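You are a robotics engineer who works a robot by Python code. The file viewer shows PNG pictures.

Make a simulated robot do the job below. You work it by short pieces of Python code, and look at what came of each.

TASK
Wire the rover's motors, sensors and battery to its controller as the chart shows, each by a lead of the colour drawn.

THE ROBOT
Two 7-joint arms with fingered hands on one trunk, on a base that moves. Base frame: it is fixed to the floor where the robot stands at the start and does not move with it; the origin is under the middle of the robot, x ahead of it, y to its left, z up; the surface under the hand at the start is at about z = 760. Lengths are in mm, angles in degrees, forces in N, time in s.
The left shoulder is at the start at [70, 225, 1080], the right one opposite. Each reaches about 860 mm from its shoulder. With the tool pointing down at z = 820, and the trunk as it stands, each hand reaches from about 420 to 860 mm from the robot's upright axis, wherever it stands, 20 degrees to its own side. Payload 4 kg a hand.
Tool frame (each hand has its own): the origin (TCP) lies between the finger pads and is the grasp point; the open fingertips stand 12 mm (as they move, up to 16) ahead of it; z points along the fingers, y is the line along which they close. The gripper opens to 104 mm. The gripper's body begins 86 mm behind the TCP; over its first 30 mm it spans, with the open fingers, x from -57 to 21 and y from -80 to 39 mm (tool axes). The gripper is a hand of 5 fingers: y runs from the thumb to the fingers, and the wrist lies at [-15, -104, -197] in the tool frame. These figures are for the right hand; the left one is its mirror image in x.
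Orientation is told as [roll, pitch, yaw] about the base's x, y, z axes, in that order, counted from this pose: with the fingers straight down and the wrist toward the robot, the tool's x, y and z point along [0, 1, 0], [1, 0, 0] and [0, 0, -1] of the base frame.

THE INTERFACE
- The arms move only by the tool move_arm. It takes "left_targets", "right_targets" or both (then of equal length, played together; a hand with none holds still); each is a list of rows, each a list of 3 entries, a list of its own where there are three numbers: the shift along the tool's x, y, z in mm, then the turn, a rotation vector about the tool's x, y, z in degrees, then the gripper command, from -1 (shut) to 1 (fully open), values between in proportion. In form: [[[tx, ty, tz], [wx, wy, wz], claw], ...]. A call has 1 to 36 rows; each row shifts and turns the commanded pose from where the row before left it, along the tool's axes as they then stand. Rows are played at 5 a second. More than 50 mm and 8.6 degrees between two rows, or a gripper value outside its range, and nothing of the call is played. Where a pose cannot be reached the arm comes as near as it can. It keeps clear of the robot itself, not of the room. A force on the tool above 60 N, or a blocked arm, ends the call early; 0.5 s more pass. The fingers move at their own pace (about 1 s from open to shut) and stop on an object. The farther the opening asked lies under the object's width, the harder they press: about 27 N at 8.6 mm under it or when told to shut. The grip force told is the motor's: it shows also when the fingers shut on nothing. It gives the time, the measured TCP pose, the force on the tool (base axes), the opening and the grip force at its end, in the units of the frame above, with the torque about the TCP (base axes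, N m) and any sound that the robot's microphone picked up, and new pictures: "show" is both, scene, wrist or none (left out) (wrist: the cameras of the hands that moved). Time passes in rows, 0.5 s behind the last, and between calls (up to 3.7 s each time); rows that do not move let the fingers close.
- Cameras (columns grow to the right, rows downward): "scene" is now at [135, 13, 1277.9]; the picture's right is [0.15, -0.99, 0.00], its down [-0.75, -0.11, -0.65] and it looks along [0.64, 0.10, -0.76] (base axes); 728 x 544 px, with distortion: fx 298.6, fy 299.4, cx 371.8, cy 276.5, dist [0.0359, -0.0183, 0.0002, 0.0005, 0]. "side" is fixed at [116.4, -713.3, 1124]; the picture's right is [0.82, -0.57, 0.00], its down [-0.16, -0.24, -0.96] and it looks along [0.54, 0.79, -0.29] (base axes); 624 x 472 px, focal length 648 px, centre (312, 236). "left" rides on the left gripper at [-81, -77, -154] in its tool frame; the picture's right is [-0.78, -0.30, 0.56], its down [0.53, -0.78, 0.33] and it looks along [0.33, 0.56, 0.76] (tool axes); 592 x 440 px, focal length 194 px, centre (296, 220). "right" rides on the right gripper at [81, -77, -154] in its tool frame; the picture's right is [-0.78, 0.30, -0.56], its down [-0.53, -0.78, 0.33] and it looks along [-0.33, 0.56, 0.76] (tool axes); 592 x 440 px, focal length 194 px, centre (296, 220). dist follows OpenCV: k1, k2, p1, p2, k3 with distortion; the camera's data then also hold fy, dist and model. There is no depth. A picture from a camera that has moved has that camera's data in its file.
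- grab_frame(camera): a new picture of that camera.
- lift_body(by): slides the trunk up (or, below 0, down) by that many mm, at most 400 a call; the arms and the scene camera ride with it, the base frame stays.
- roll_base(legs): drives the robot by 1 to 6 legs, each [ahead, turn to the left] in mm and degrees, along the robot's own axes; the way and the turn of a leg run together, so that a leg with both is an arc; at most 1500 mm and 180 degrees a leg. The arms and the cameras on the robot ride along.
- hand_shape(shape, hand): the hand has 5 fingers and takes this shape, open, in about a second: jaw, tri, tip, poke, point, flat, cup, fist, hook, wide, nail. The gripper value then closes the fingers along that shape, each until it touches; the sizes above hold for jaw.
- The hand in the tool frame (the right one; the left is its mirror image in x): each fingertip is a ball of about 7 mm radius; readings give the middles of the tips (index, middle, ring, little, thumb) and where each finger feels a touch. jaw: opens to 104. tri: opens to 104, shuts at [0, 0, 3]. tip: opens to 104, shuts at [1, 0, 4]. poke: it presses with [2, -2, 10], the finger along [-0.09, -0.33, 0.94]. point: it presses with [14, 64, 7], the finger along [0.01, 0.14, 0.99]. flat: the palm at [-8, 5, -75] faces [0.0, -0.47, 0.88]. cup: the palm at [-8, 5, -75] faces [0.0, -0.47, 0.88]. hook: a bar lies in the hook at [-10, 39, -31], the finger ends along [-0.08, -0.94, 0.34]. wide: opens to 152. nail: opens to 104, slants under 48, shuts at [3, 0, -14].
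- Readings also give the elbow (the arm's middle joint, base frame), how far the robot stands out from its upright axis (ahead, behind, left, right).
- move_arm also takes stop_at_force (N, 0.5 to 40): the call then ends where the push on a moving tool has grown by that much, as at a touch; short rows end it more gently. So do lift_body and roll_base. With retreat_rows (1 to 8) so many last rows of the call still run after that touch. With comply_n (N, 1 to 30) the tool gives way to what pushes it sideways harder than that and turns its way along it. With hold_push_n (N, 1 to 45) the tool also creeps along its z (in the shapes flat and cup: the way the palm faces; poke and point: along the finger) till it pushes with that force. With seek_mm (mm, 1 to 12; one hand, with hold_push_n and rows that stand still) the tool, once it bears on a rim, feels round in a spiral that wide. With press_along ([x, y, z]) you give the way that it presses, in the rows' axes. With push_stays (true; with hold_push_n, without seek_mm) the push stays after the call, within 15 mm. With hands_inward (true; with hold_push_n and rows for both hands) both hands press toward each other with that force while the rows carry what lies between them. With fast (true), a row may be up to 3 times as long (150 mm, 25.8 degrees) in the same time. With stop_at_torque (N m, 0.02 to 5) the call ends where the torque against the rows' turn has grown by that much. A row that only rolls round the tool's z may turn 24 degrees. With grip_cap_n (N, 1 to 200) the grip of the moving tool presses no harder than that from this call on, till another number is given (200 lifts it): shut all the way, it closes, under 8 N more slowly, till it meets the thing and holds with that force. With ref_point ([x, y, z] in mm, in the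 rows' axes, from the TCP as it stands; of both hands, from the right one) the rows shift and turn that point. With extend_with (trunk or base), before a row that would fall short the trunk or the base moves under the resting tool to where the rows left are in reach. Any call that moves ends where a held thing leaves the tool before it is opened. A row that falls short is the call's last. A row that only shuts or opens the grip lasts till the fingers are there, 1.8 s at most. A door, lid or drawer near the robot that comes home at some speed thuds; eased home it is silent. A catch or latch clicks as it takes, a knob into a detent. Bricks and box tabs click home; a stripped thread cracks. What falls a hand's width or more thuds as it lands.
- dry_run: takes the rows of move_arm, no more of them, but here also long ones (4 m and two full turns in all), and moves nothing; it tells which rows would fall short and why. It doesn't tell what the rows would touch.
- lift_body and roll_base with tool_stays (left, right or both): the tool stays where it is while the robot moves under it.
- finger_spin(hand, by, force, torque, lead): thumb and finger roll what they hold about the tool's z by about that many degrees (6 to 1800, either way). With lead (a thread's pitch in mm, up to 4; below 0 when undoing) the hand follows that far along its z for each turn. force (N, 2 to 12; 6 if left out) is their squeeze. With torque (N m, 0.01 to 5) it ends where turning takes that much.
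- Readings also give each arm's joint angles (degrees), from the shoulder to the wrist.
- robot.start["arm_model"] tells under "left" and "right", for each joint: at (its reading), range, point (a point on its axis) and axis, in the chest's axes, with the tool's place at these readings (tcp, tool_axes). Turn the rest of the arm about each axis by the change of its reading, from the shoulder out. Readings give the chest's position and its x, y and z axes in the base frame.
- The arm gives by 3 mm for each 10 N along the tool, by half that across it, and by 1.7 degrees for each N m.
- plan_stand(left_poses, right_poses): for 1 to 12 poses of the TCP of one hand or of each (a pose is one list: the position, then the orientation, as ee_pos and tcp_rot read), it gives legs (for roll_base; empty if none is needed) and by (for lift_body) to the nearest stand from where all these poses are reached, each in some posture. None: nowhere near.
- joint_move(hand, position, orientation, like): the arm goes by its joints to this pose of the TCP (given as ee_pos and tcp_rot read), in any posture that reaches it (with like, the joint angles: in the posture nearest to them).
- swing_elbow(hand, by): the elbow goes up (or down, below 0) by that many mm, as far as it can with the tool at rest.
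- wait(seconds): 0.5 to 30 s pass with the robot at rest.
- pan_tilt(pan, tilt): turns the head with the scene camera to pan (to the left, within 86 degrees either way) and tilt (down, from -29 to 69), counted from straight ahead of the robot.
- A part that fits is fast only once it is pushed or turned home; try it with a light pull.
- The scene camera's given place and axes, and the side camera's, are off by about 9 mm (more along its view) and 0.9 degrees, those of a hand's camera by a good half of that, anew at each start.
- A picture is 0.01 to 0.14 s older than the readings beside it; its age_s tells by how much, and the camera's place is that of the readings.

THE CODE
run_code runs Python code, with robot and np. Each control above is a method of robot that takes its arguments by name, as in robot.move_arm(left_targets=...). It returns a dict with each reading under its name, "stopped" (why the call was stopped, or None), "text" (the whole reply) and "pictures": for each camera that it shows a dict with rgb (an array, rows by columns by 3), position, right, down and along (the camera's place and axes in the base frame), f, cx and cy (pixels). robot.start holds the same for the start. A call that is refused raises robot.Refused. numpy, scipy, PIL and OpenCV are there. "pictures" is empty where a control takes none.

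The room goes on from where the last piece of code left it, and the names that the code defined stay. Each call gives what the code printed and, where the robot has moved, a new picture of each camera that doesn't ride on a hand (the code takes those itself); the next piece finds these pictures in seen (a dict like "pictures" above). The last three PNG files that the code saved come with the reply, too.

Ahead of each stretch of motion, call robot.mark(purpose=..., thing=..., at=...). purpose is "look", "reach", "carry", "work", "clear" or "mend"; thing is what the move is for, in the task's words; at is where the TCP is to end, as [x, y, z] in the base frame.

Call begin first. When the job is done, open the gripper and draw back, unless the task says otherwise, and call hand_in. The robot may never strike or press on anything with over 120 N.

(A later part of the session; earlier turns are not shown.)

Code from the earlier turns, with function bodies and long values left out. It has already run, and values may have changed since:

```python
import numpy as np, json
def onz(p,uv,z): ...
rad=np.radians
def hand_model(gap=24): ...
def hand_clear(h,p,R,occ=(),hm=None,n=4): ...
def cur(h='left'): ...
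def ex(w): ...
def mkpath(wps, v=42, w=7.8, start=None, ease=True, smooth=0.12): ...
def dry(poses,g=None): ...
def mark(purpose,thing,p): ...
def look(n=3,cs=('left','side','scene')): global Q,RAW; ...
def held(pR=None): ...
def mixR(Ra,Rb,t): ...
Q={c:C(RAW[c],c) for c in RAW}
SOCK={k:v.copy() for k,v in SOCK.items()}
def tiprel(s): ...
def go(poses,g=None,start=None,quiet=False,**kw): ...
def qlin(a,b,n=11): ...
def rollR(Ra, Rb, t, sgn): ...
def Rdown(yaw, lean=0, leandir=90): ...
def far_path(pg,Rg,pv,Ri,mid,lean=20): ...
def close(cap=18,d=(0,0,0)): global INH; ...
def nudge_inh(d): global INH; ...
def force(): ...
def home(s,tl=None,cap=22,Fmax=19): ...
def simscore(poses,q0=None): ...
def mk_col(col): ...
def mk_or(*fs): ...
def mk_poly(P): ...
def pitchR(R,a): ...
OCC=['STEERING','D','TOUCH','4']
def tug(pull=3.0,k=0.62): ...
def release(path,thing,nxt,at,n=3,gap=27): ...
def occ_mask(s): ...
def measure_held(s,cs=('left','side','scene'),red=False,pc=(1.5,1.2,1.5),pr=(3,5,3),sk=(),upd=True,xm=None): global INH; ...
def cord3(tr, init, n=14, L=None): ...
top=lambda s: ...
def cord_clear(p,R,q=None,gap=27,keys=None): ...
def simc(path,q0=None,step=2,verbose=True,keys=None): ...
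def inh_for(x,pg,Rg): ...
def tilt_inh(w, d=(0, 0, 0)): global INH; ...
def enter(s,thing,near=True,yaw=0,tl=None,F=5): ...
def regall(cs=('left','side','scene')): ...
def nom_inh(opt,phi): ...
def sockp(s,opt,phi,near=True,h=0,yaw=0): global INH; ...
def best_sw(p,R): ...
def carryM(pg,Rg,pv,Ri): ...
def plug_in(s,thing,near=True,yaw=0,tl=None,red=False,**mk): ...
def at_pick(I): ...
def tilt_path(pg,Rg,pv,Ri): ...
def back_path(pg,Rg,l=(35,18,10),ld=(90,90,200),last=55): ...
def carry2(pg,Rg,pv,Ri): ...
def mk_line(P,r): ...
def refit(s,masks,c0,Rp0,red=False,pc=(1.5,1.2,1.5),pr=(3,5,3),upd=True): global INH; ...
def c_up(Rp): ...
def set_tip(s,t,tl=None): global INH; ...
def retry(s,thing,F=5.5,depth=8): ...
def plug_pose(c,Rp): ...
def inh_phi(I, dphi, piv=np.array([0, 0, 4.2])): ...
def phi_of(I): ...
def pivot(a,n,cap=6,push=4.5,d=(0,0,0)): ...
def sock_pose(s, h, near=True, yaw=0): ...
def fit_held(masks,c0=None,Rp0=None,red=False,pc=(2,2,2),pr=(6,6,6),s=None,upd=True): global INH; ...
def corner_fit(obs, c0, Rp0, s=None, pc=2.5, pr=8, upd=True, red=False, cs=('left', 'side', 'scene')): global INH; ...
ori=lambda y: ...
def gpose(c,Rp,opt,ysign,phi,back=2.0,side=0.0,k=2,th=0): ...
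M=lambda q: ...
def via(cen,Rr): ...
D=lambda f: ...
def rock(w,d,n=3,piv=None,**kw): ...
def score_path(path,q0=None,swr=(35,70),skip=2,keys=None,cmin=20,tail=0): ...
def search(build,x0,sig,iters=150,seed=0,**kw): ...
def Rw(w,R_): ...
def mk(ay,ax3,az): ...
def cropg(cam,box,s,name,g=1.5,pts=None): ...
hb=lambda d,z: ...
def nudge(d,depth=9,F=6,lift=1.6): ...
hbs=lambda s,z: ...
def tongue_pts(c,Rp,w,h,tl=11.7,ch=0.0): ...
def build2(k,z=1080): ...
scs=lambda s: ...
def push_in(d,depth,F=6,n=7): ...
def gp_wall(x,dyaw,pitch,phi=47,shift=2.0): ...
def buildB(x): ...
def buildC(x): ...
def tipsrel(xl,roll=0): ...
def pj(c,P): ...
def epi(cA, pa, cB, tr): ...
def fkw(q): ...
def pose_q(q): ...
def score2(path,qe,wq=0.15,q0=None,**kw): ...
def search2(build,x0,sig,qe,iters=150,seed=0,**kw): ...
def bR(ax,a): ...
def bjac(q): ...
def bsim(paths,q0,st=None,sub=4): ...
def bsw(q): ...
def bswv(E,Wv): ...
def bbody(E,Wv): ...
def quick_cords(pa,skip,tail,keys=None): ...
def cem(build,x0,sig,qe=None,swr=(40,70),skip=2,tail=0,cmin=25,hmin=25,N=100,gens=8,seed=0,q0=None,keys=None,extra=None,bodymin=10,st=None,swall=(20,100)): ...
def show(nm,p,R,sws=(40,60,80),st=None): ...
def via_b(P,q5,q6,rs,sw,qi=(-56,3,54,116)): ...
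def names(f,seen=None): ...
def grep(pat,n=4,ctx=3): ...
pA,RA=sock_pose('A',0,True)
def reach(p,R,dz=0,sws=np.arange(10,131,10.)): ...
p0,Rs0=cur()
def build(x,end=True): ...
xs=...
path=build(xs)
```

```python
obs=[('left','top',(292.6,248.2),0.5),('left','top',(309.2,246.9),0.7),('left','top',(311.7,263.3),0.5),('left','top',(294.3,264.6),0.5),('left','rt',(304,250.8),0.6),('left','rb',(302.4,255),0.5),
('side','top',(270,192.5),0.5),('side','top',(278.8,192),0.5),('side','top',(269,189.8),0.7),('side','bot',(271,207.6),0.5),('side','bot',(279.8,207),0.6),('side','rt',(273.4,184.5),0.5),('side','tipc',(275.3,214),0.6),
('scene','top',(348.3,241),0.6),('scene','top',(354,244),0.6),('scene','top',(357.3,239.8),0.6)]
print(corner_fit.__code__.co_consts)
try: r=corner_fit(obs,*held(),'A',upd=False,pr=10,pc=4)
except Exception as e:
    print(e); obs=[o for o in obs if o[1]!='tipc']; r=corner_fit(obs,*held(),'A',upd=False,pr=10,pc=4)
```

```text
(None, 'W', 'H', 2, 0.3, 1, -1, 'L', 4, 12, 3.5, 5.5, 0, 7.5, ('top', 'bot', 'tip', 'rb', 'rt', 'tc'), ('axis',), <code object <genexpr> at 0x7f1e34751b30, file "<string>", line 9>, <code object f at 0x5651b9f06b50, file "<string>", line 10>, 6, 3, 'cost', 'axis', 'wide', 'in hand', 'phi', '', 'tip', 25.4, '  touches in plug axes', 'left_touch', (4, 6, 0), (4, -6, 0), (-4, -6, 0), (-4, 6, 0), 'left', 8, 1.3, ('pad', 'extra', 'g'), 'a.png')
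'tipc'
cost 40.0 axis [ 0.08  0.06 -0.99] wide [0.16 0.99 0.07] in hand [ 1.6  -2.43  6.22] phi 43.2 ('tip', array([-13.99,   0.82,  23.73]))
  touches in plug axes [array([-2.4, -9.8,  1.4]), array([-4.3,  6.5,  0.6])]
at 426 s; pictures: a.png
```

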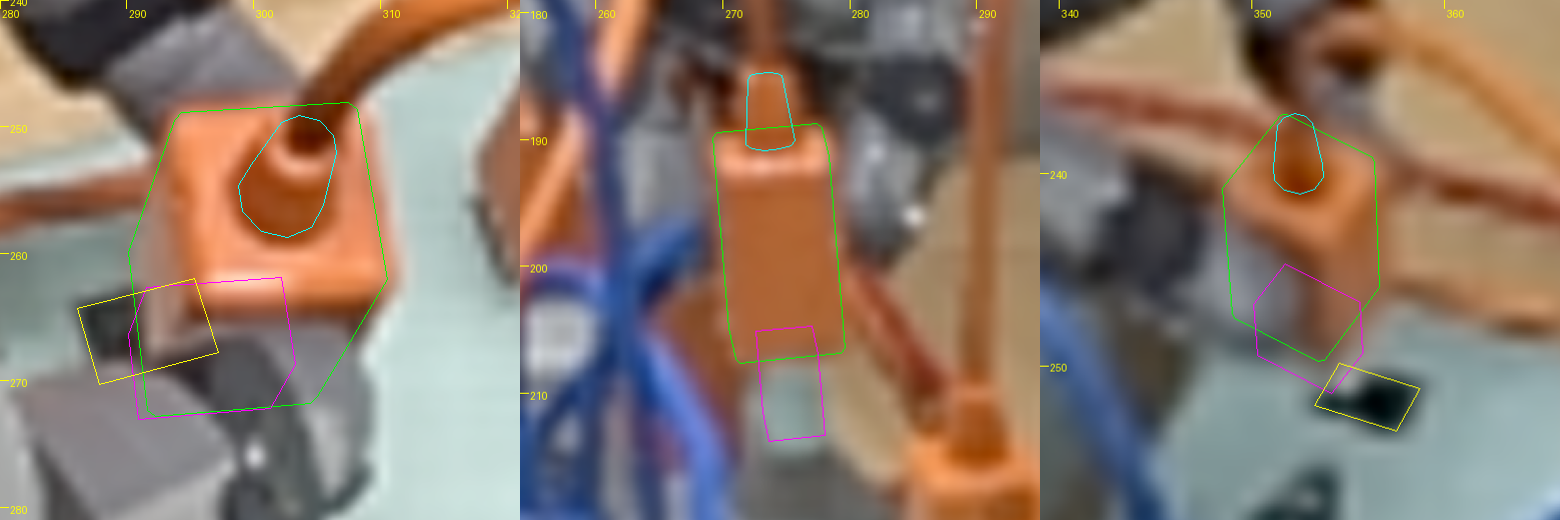

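```python
r=corner_fit(obs,*held(),'A',upd=True,pr=10,pc=4)
pA,RA=sock_pose('A',0,True); print(pA,RA.round(2))
for du,h in ((0,0),(0,14),(-12,18),(-12,26)):
    p=pA+[du,0,h]; print(du,h,hand_clear('left',p,RA,OCC,hand_model(14),3),cord_clear(p,RA,None,14)[:4])
p=pA; print(hand_clear('left',p,RA,OCC,hand_model(24),3))
```

```text
cost 40.0 axis [ 0.08  0.06 -0.99] wide [0.16 0.99 0.07] in hand [ 1.6  -2.43  6.22] phi 43.2 ('tip', array([-13.99,   0.82,  23.73]))
  touches in plug axes [array([-2.4, -9.8,  1.4]), array([-4.3,  6.5,  0.6])]
[590.03 397.1  831.31] [[-0.17  0.98  0.05]
 [ 0.71  0.15 -0.69]
 [-0.68 -0.08 -0.73]]
0 0 [(3.2, 'curled', 'plugSTEERING'), (9.2, 'tips', 'ctl'), (13.9, 'palm', 'plugSTEERING')] [(-15, '1', 'palm'), (-2, 'D', 'curled'), (19, 'B', 'palm'), (47, '3', 'tips')]
0 14 [(11.2, 'curled', 'plugSTEERING'), (23.2, 'tips', 'ctl'), (25.4, 'palm', 'plugSTEERING')] [(-13, '1', 'palm'), (-7, 'D', 'curled'), (12, 'B', 'palm'), (43, '3', 'tips')]
-12 18 [(9.4, 'curled', 'plugSTEERING'), (22.9, 'tips', 'plug1'), (23.2, 'palm', 'plugSTEERING')] [(-15, '1', 'fingers'), (-6, 'D', 'curled'), (16, 'B', 'palm'), (34, '3', 'tips')]
-12 26 [(14.5, 'curled', 'plugSTEERING'), (26.2, 'tips', 'plug1'), (30.6, 'palm', 'plugSTEERING')] [(-16, '1', 'palm'), (-8, 'D', 'curled'), (11, 'B', 'palm'), (33, '3', 'tips')]
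[(3.2, 'curled', 'plugSTEERING'), (8.7, 'tips', 'ctl'), (13.9, 'palm', 'plugSTEERING')]
at 426 s; pictures: a.png
```

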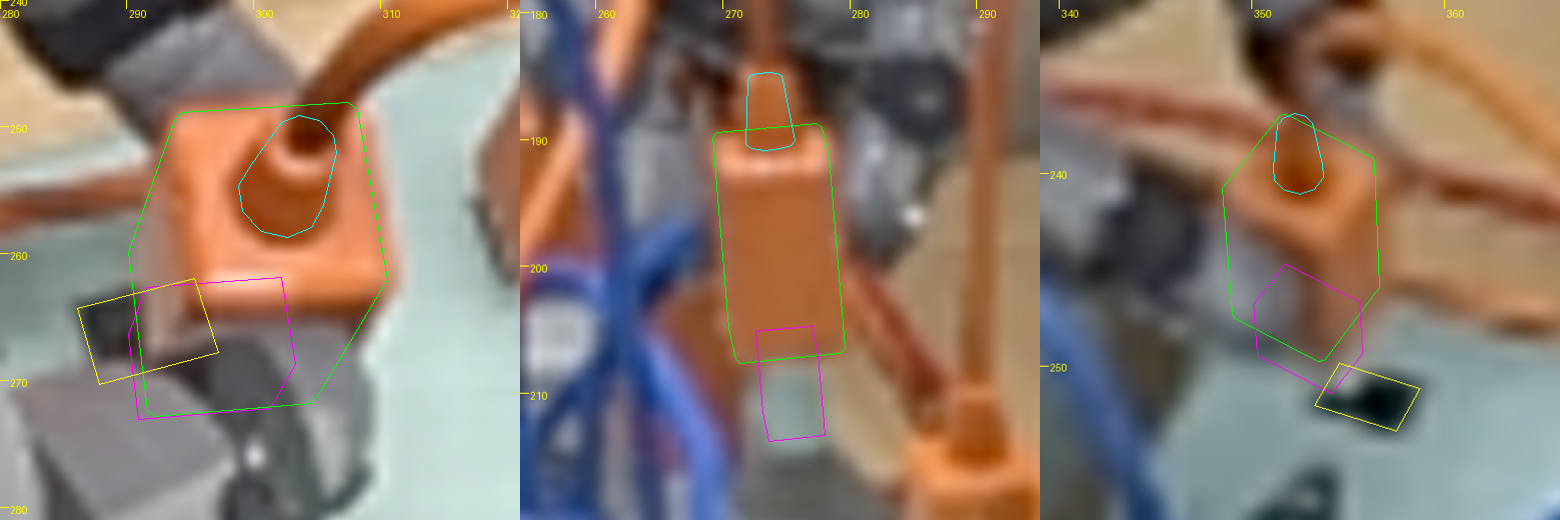

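```python
piv=SOCK['A']+[0,0,3]; E=ex(rad(np.array([1.5,0,0]))); RA2=E@RA; pA2=piv+E@(pA+[0,0,15]-piv)-[0,0,15]
print(hand_clear('left',pA2,RA2,OCC,hand_model(14),2))
path=mkpath([(pA2+[-13,0,27],RA2),(pA2+[-11,0,20],RA2),(pA2+[-3,0,16.5],RA2),(pA2+[0,0,15.5],RA2)],v=7,w=4)
mark('carry','orange lead to socket A',pA2)
go(path,stop_at_force=6)
look(4); regall(); print(tiprel('A'))
cropg('side',(262,185,298,235),18,'a.png',1.1,pts=pj('side',scs('A')))
cropg('left',(270,232,330,285),16,'b.png',1.1,pts=pj('left',scs('A')))
cropg('scene',(340,230,372,262),26,'c.png',1.1,pts=pj('scene',scs('A')))
```

```text
[(4.6, 'curled', 'plugSTEERING'), (9.2, 'tips', 'ctl')]
t 428.2 stop: None | p [589.99 396.56 845.8 ] F [ 0.44 -0.38  1.1 ] Tq [ 0.09 -0.03  0.02] gap 8.4 gf 20.4 
  q [-19.3, 22.8, 44.3, 101.3, 64.3, -63.6, 13.7] sw 20 arm clear 130 chest z 1237.4 tips [-1.7, 11.0, 4.2] [3.5, -13.5, 1.7]
   left_touch : [[-1.5, 7.0, 3.6], None, None, None, [2.0, -8.2, 3.4]]
   left joints allow a turn about the tool's z of : [170.0, -160.0]
  err [-0.03  0.29 -1.09] [ 0.11  0.13 -0.12]
no sockets
[-0.11  0.34  2.91]
at 428 s; pictures: scene, side, a.png, b.png, c.png
```

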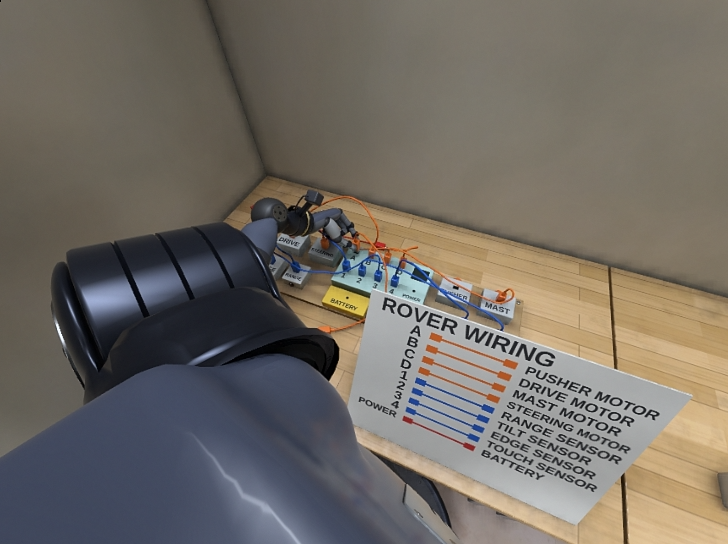

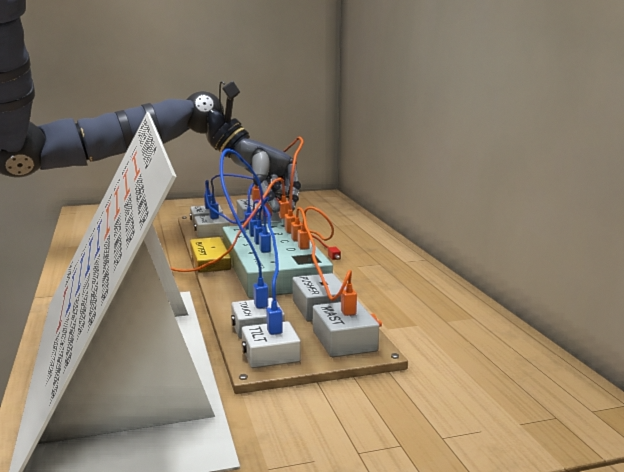

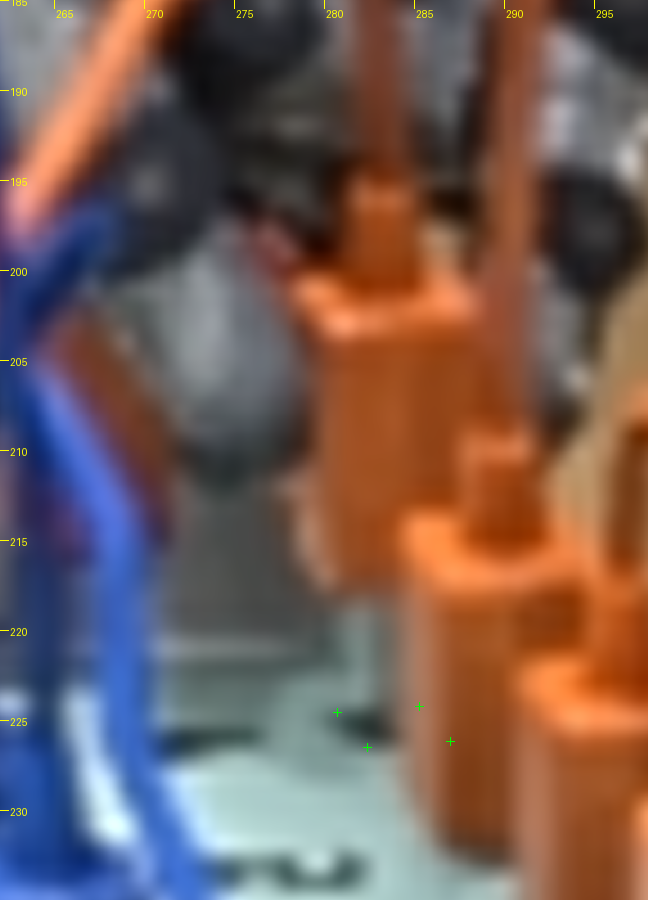

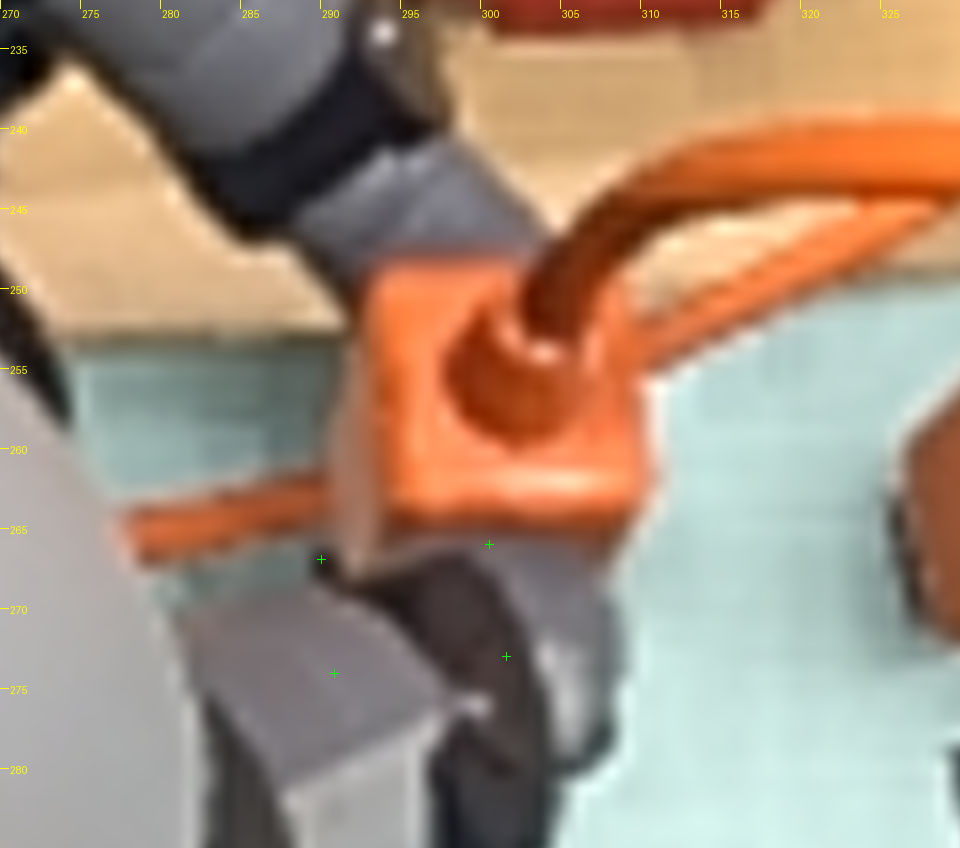

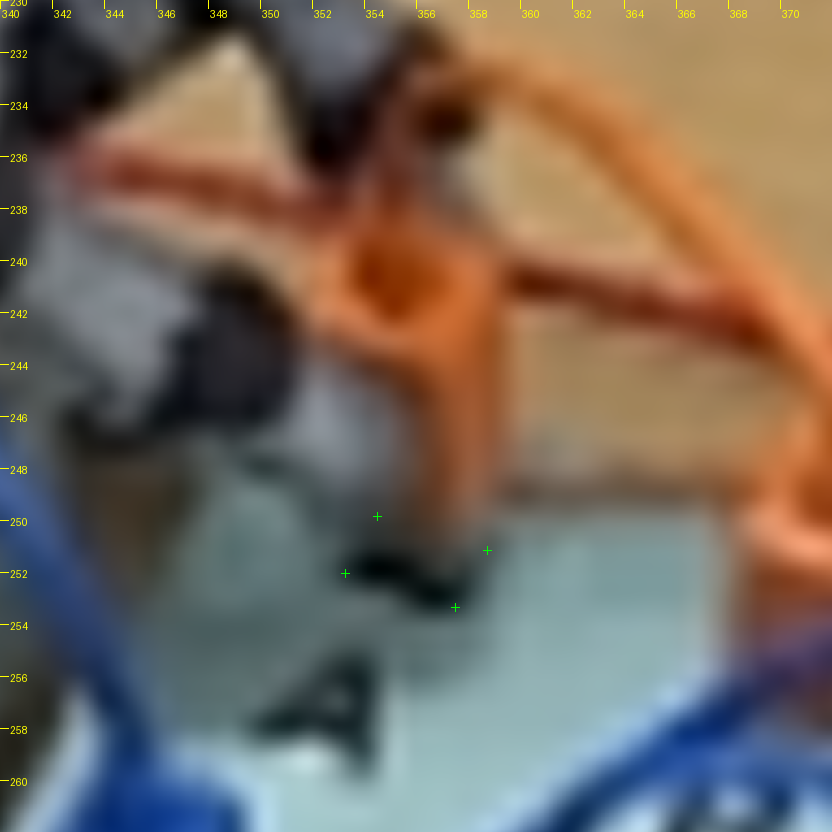

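```python
for px in [(279,265.5),(284,264.5),(290,263),(311,253.5),(318,249.5),(325,245.5)]:
    print(px,[ (z,onz(Q['left'],px,z)[:2].round(1).tolist(), pj('scene',[onz(Q['left'],px,z)])[0].round(1).tolist(), pj('side',[onz(Q['left'],px,z)])[0].round(1).tolist()) for z in (813.6,822,830)])
obs=[('left','top',(292.8,248.3),0.6),('left','top',(308.8,247.5),0.9),('left','top',(311,263.8),0.6),('left','top',(293.8,265),0.6),('left','rt',(303.8,251.5),0.6),('left','rb',(302.2,255.3),0.5),
('side','top',(280,203.6),0.5),('side','top',(288.6,202.5),0.7),('side','top',(278.3,200.8),0.6),('side','bot',(280.2,218.2),0.5),('side','bot',(278.3,215.8),0.7),('side','rt',(283,195.3),0.5),
('scene','top',(351.3,242.2),0.6),('scene','top',(357,244),0.6),('scene','top',(359.2,240.3),0.6)]
r=corner_fit(obs,*held(),'A',upd=False,pr=5,pc=3)
cropg('scene',(325,228,385,268),14,'b.png',1.5)
cropg('left',(255,215,375,295),9,'c.png',1.2)
```

```text
(279, 265.5) [(813.6, [593.9, 411.9], [350.6, 247.5], [284.9, 221.4]), (822, [591.0, 412.6], [349.7, 246.1], [283.1, 216.7]), (830, [588.3, 413.2], [348.8, 244.7], [281.4, 212.3])]
(284, 264.5) [(813.6, [594.6, 406.3], [352.6, 248.0], [286.0, 222.2]), (822, [591.7, 407.2], [351.7, 246.5], [284.2, 217.5]), (830, [588.9, 408.1], [350.7, 245.1], [282.5, 213.0])]
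(290, 263) [(813.6, [595.7, 399.4], [355.2, 248.4], [287.6, 223.2]), (822, [592.7, 400.6], [354.1, 246.9], [285.7, 218.5]), (830, [589.9, 401.7], [353.1, 245.5], [284.0, 213.9])]
(311, 253.5) [(813.6, [605.0, 373.4], [365.7, 248.6], [296.7, 227.0]), (822, [601.7, 375.7], [364.3, 247.2], [294.5, 222.0]), (830, [598.5, 377.8], [363.0, 245.8], [292.3, 217.2])]
(318, 249.5) [(813.6, [609.3, 364.1], [369.6, 248.5], [300.7, 228.3]), (822, [605.8, 366.7], [368.1, 247.0], [298.2, 223.2]), (830, [602.5, 369.2], [366.7, 245.6], [295.9, 218.4])]
(325, 245.5) [(813.6, [613.8, 354.4], [373.7, 248.3], [304.8, 229.7]), (822, [610.2, 357.4], [372.1, 246.9], [302.2, 224.5]), (830, [606.6, 360.3], [370.5, 245.4], [299.7, 219.6])]
cost 28.0 axis [ 0.02  0.05 -1.  ] wide [0.02 1.   0.05] in hand [ 1.9  -2.69  5.06] phi 44.2 ('tip', array([0.04, 1.81, 3.62]))
  touches in plug axes [array([ -2.4, -10.1,   0.3]), array([-1.7,  5.5,  0.3])]
at 428 s; pictures: a.png, b.png, c.png
```

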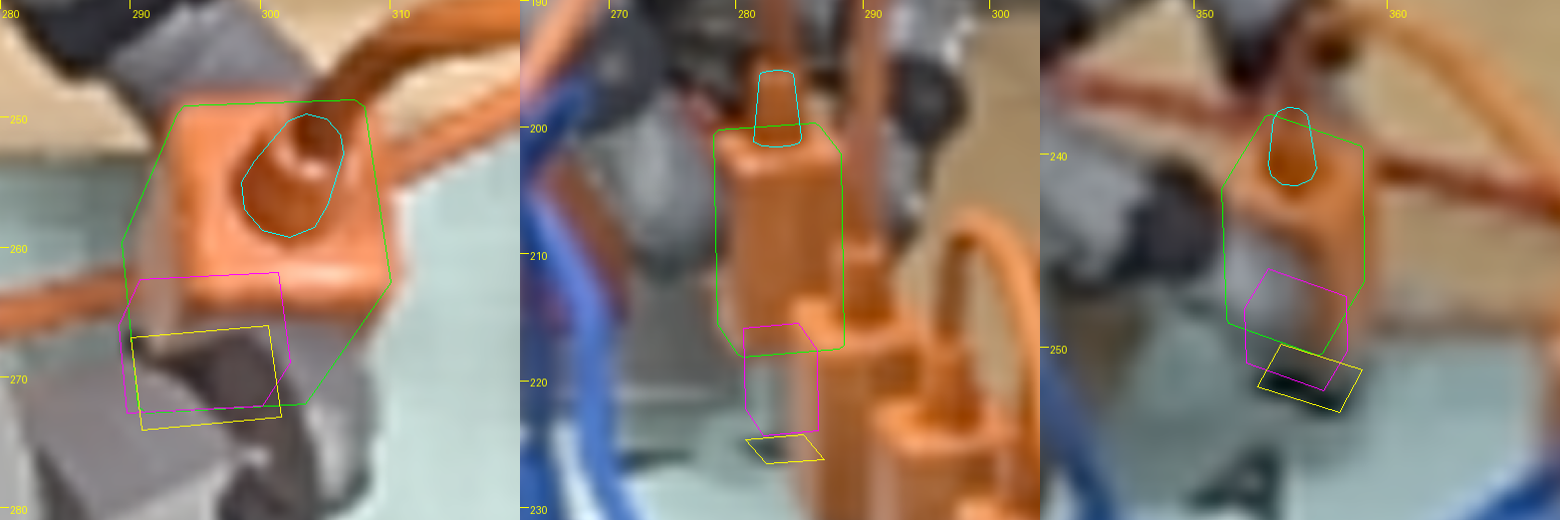

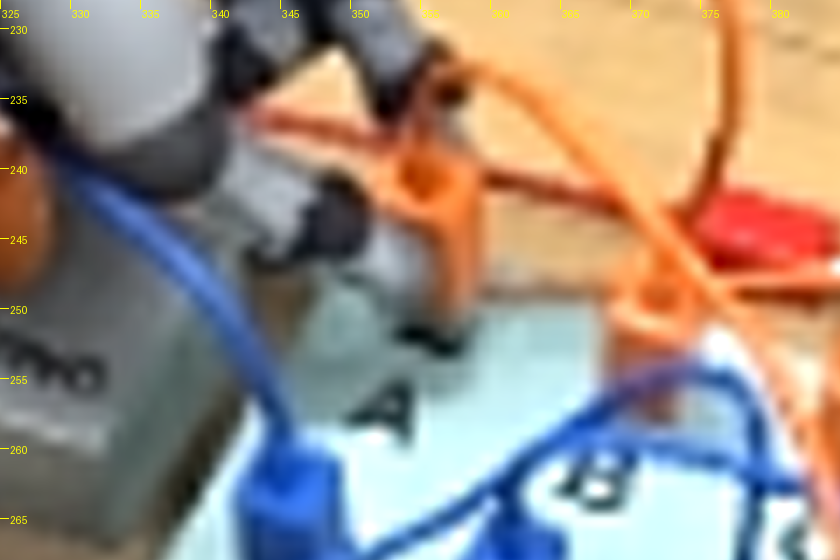

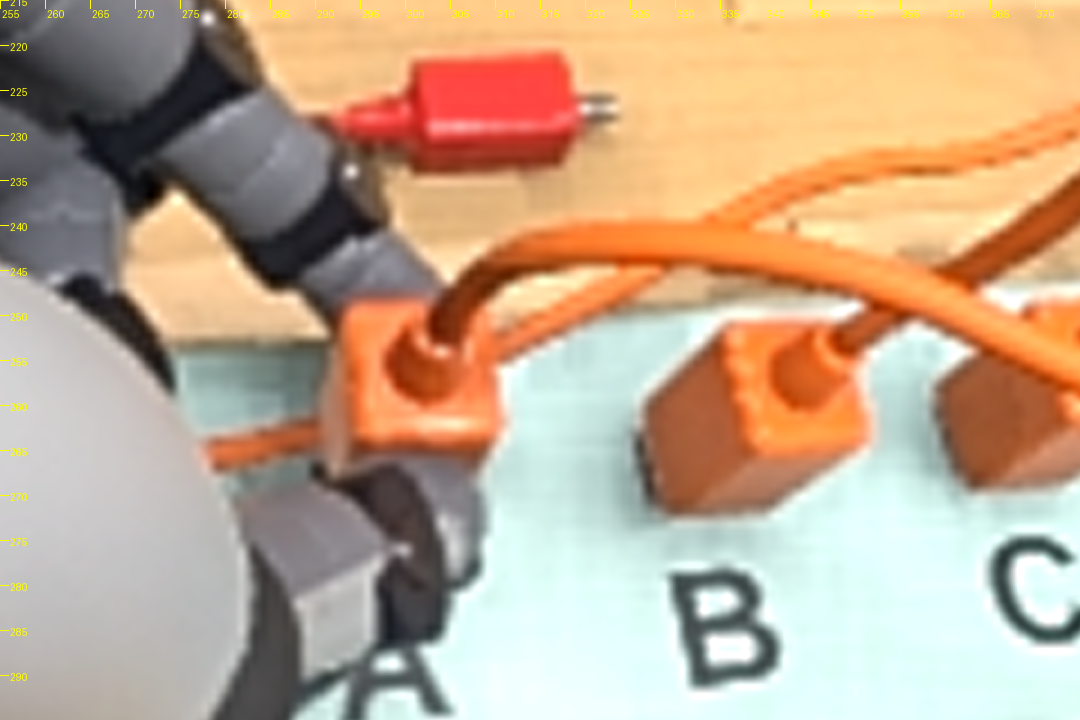

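```python
r=corner_fit(obs,*held(),'A',upd=True,pr=5,pc=3); set_tip('A',(0,1.3,3.3))
mark('work','orange lead into socket A',cur()[0]+[0,0,-15])
push_in((0.2,-1.3),9.5)
look(4); regall(); print(tiprel('A'))
cropg('side',(262,185,298,235),18,'a.png',1.1,pts=pj('side',scs('A')))
cropg('left',(270,232,330,285),16,'b.png',1.1,pts=pj('left',np.vstack([scs('A'),hbs('A',0)])))
cropg('scene',(340,230,372,262),26,'c.png',1.3,pts=pj('scene',scs('A')))
```

```text
cost 28.0 axis [ 0.02  0.05 -1.  ] wide [0.02 1.   0.05] in hand [ 1.9  -2.69  5.06] phi 44.2 ('tip', array([0.04, 1.81, 3.62]))
  touches in plug axes [array([ -2.4, -10.1,   0.3]), array([-1.7,  5.5,  0.3])]
t 430.1 stop: stopped in row 6 (left hand): the force on the tool changed by as much as was asked; the commanded pose now lies on the row's line, as far along as the tool got | p [590.18 396.63 844.1 ] F [-0.06 -1.39  2.1 ] Tq [0.02 0.04 0.04] gap 8.5 gf 20.3 
  q [-19.2, 22.7, 44.0, 101.0, 64.3, -63.3, 13.4] sw 20 arm clear 130 chest z 1237.4 tips [-1.7, 11.0, 4.2] [2.1, -13.0, 2.5]
   left_touch : [[-1.2, 7.5, 4.5], None, None, None, [1.3, -8.4, 2.0]]
   left joints allow a turn about the tool's z of : [170.0, -160.0]
   stopped in row 6 (left hand) : the force on the tool changed by as much as was asked; the commanded pose now lies on the row's line, as far along as the tool got
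  err [-0.01  1.36  7.8 ] [-0.08 -0.11  0.01]
no sockets
[0.25 1.32 1.6 ]
at 430 s; pictures: scene, side, a.png, b.png, c.png
```

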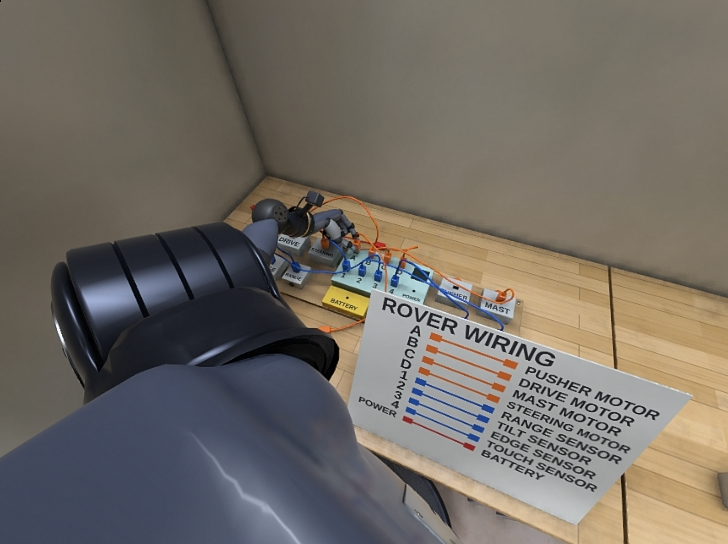

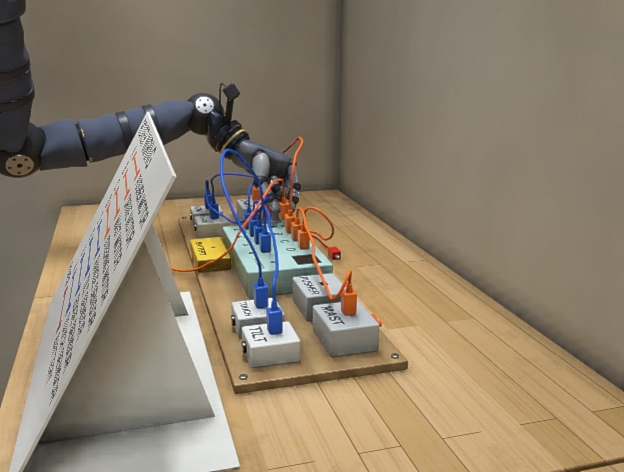

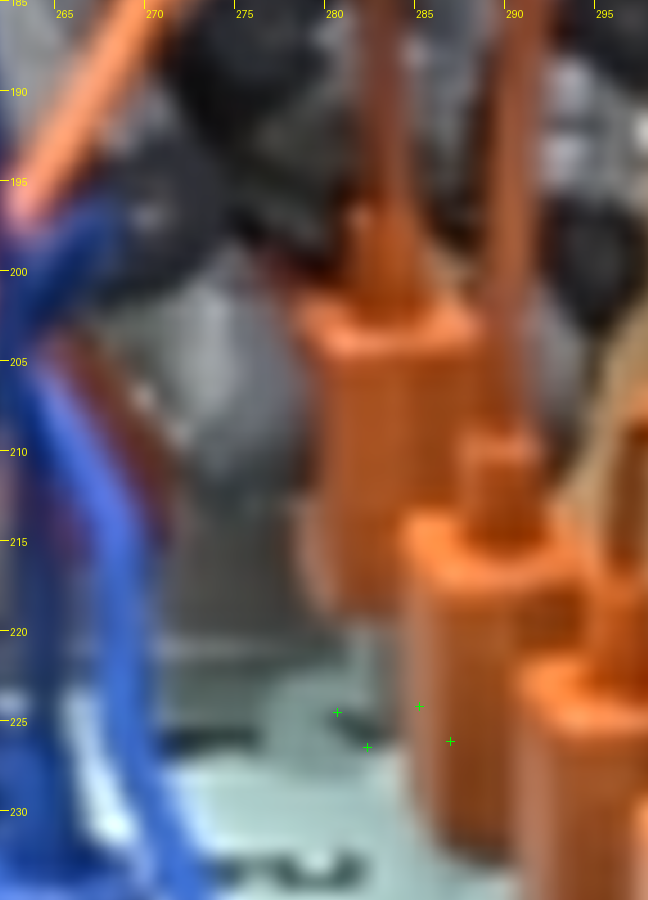

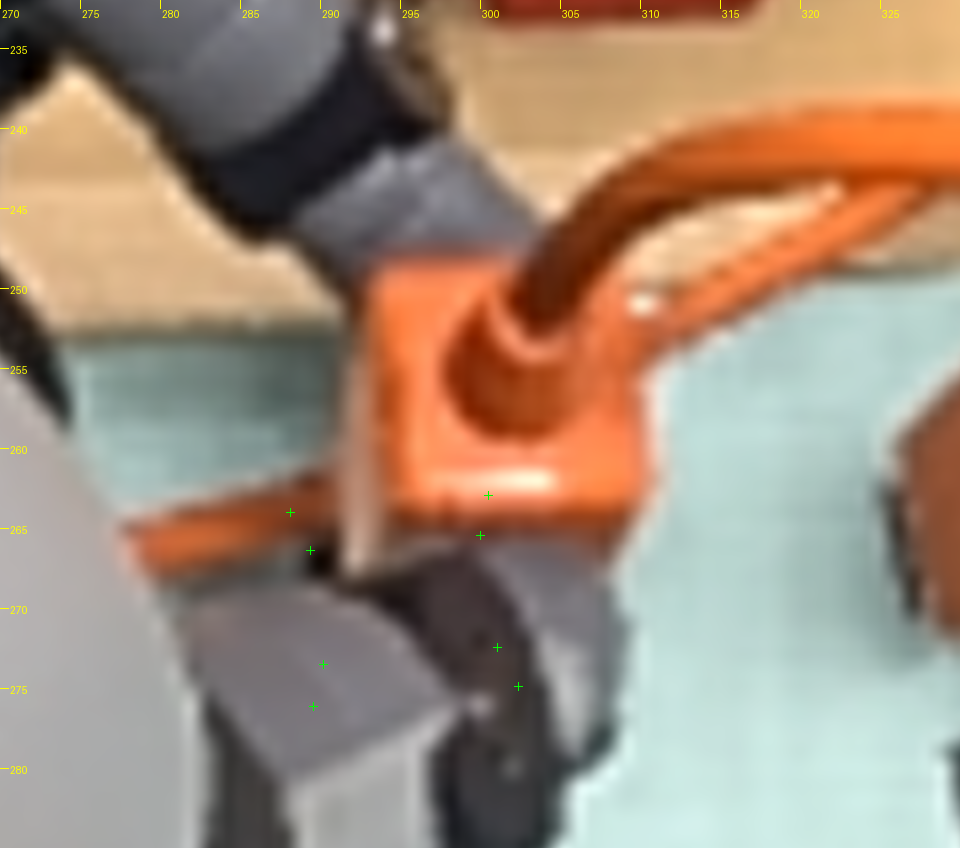

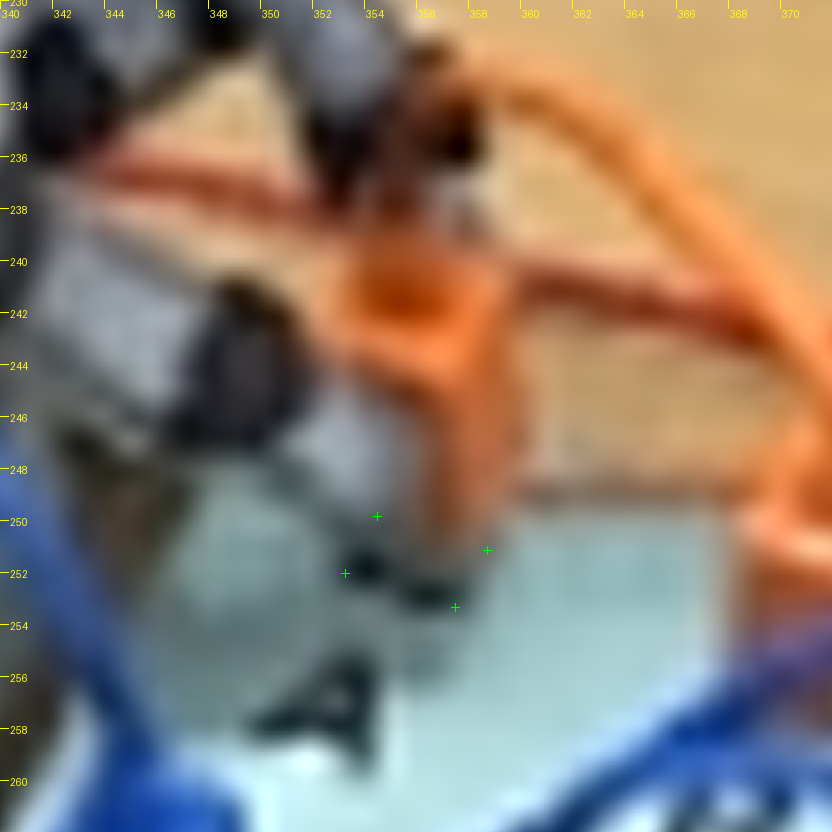

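```python
obs=[('left','top',(292.8,248.3),0.6),('left','top',(311,263.8),0.6),('left','top',(294,265),0.6),('left','rt',(303.8,251.5),0.6),('left','rb',(302.2,255.2),0.5),
('side','top',(280.2,204.6),0.5),('side','top',(288.8,203.8),0.7),('side','top',(278.4,202),0.6),('side','bot',(280.2,219.4),0.5),('side','bot',(278.3,217.2),0.7),('side','rt',(283.2,196.5),0.5),
('scene','top',(351.8,243),0.6),('scene','top',(357.3,244.8),0.6),('scene','top',(359.5,241),0.6)]
r=corner_fit(obs,*held(),'A',upd=False,pr=5,pc=3)
for h in (11.5,14.7): print(h,pj('side',hbs('A',h)).round(1).tolist(),pj('side',hbs('A',h+28)).round(1).tolist(),pj('side',[SOCK['A']+[0,0,h+38]]))
print(pj('side',hbs('B',0)).round(1).tolist(),pj('side',hbs('B',28)).round(1).tolist(),pj('side',hbs('C',28)).round(1).tolist())
look(12,('side','scene','left')); regall()
cropg('side',(272,210,292,232),40,'b.png',1.5,pts=pj('side',np.vstack([scs('A'),hbs('A',11.5)])))
cropg('scene',(348,238,364,258),44,'c.png',1.6,pts=pj('scene',np.vstack([scs('A'),hbs('A',11.5),hbs('A',39.5)])))
```

```text
cost 24.8 axis [ 0.01  0.06 -1.  ] wide [0.01 1.   0.06] in hand [ 1.67 -3.26  5.76] phi 44.9 ('tip', array([-0.41,  1.39,  1.61]))
  touches in plug axes [array([ -1.8, -11. ,   0.7]), array([-3.4,  5.1,  1.6])]
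11.5 [[286.7, 217.5], [288.7, 219.7], [280.9, 220.3], [279.0, 218.1]] [[286.6, 201.7], [288.6, 203.7], [280.7, 204.2], [278.8, 202.2]] [[283.6  197.18]]
14.7 [[286.7, 215.7], [288.7, 217.9], [280.9, 218.5], [279.0, 216.3]] [[286.5, 199.9], [288.6, 201.8], [280.7, 202.4], [278.8, 200.4]] [[283.58 195.33]]
[[292.9, 230.8], [295.0, 233.2], [287.0, 233.9], [284.9, 231.4]] [[292.8, 214.5], [295.0, 216.7], [286.9, 217.3], [284.8, 215.1]] [[299.2, 221.3], [301.6, 223.7], [293.2, 224.4], [291.0, 222.0]]
no sockets
at 430 s; pictures: a.png, b.png, c.png
```

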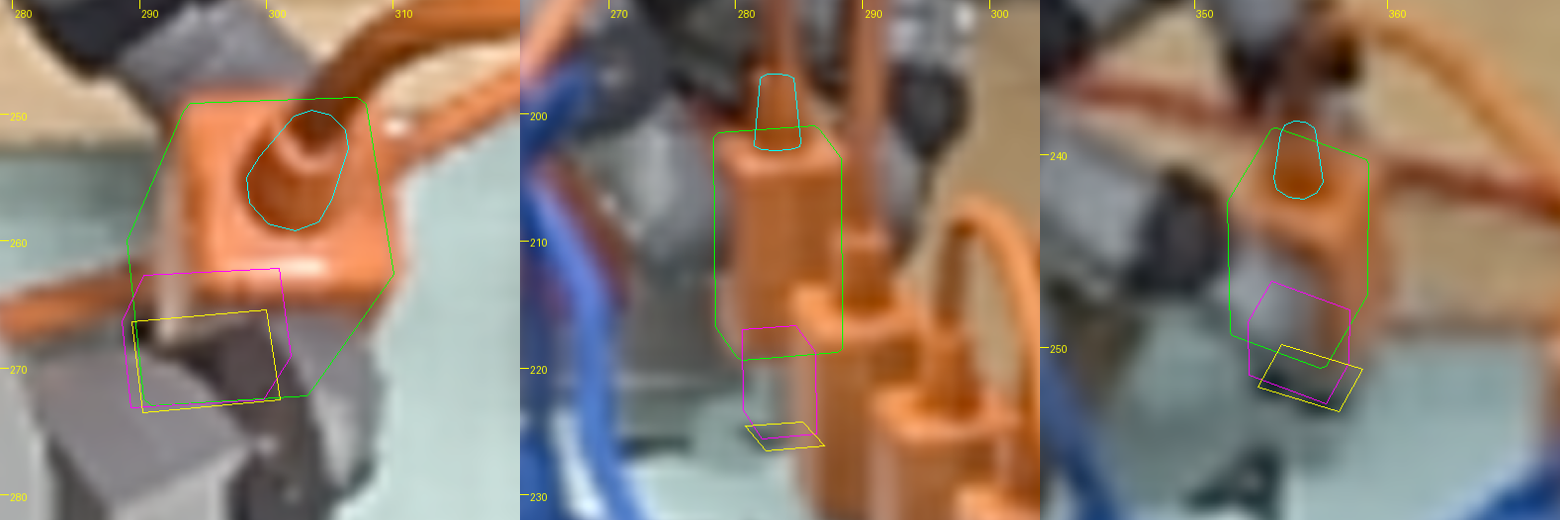

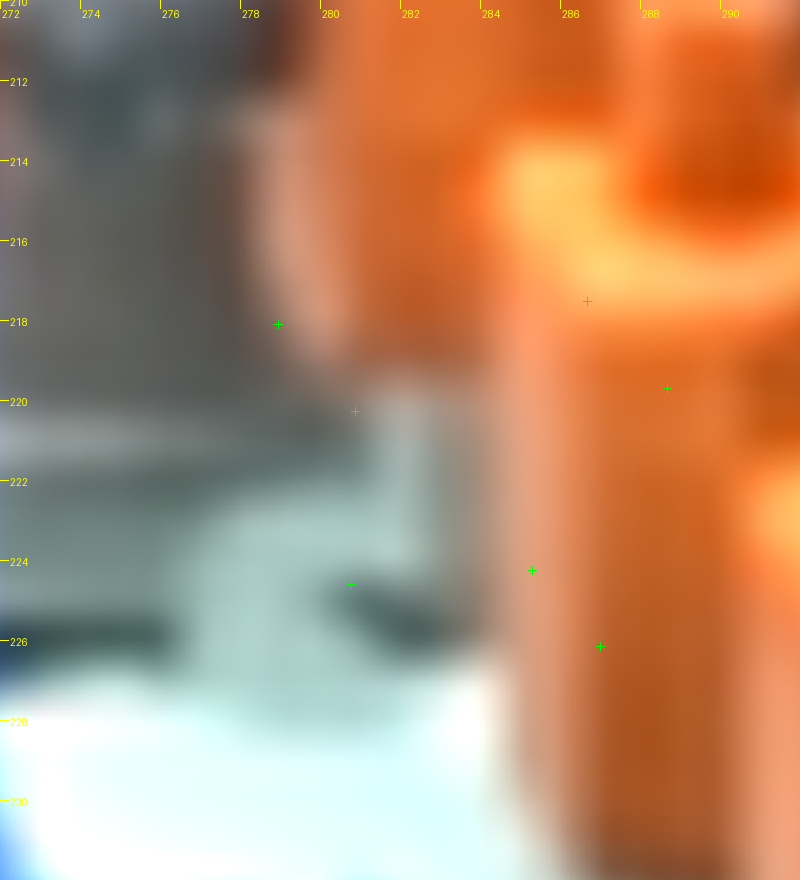

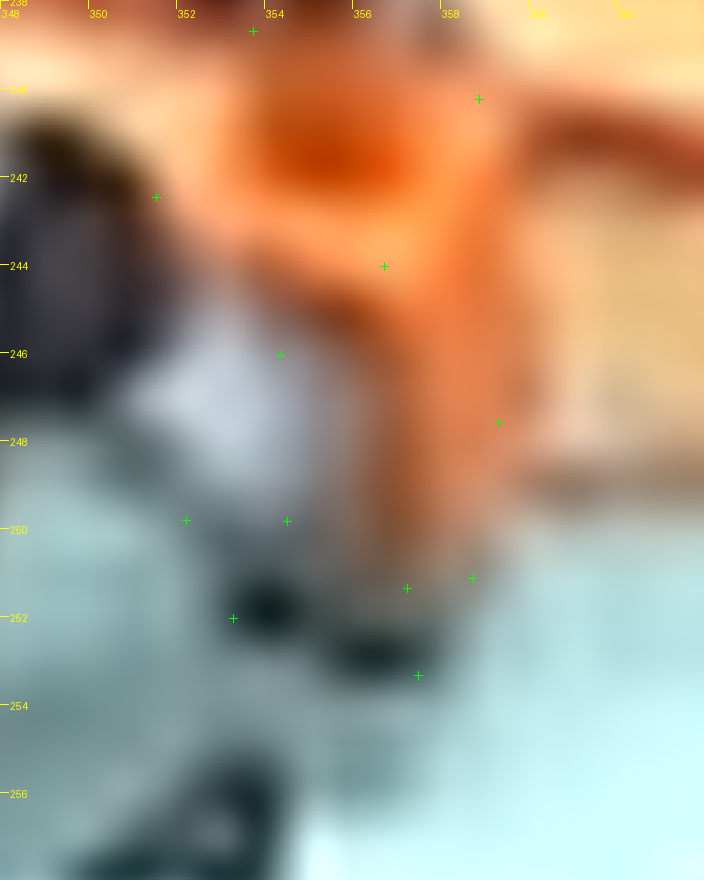

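```python
print(pj('left',hbs('A',11.5)).round(1).tolist(),pj('left',hbs('A',39.5)).round(1).tolist())
set_tip('A',(1.0,-0.8,0.0))
nudge((-1.0,0.8),depth=8)
look(6); regall(); print(tiprel('A'))
cropg('side',(262,185,298,235),18,'a.png',1.1,pts=pj('side',scs('A')))
cropg('left',(270,232,330,285),16,'b.png',1.1,pts=pj('left',np.vstack([scs('A'),hbs('A',0)])))
cropg('scene',(340,230,372,262),26,'c.png',1.3,pts=pj('scene',scs('A')))
```

```text
[[289.2, 260.3], [302.1, 259.2], [304.1, 271.6], [290.7, 272.9]] [[292.1, 249.5], [306.6, 248.4], [309.0, 262.0], [294.0, 263.3]]
t 431.9 stop: stopped in row 6 (left hand): the force on the tool changed by as much as was asked; the commanded pose now lies on the row's line, as far along as the tool got | p [589.3  395.49 845.2 ] F [-1.11  0.47  0.7 ] Tq [0.03 0.02 0.01] gap 8.4 gf 20.3 
  q [-19.3, 22.6, 44.1, 101.0, 64.4, -63.3, 13.3] sw 20 arm clear 130 chest z 1237.4 tips [-1.7, 11.0, 4.2] [2.1, -13.0, 2.5]
   left_touch : [[-0.8, 7.5, 3.8], None, None, None, [1.3, -8.2, 2.6]]
   left joints allow a turn about the tool's z of : [170.0, -160.0]
   stopped in row 6 (left hand) : the force on the tool changed by as much as was asked; the commanded pose now lies on the row's line, as far along as the tool got
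  err [ 0.12 -1.94  9.1 ] [0. 0. 0.]
no sockets
[ 0.12 -1.94  1.1 ]
at 432 s; pictures: scene, side, a.png, b.png, c.png
```

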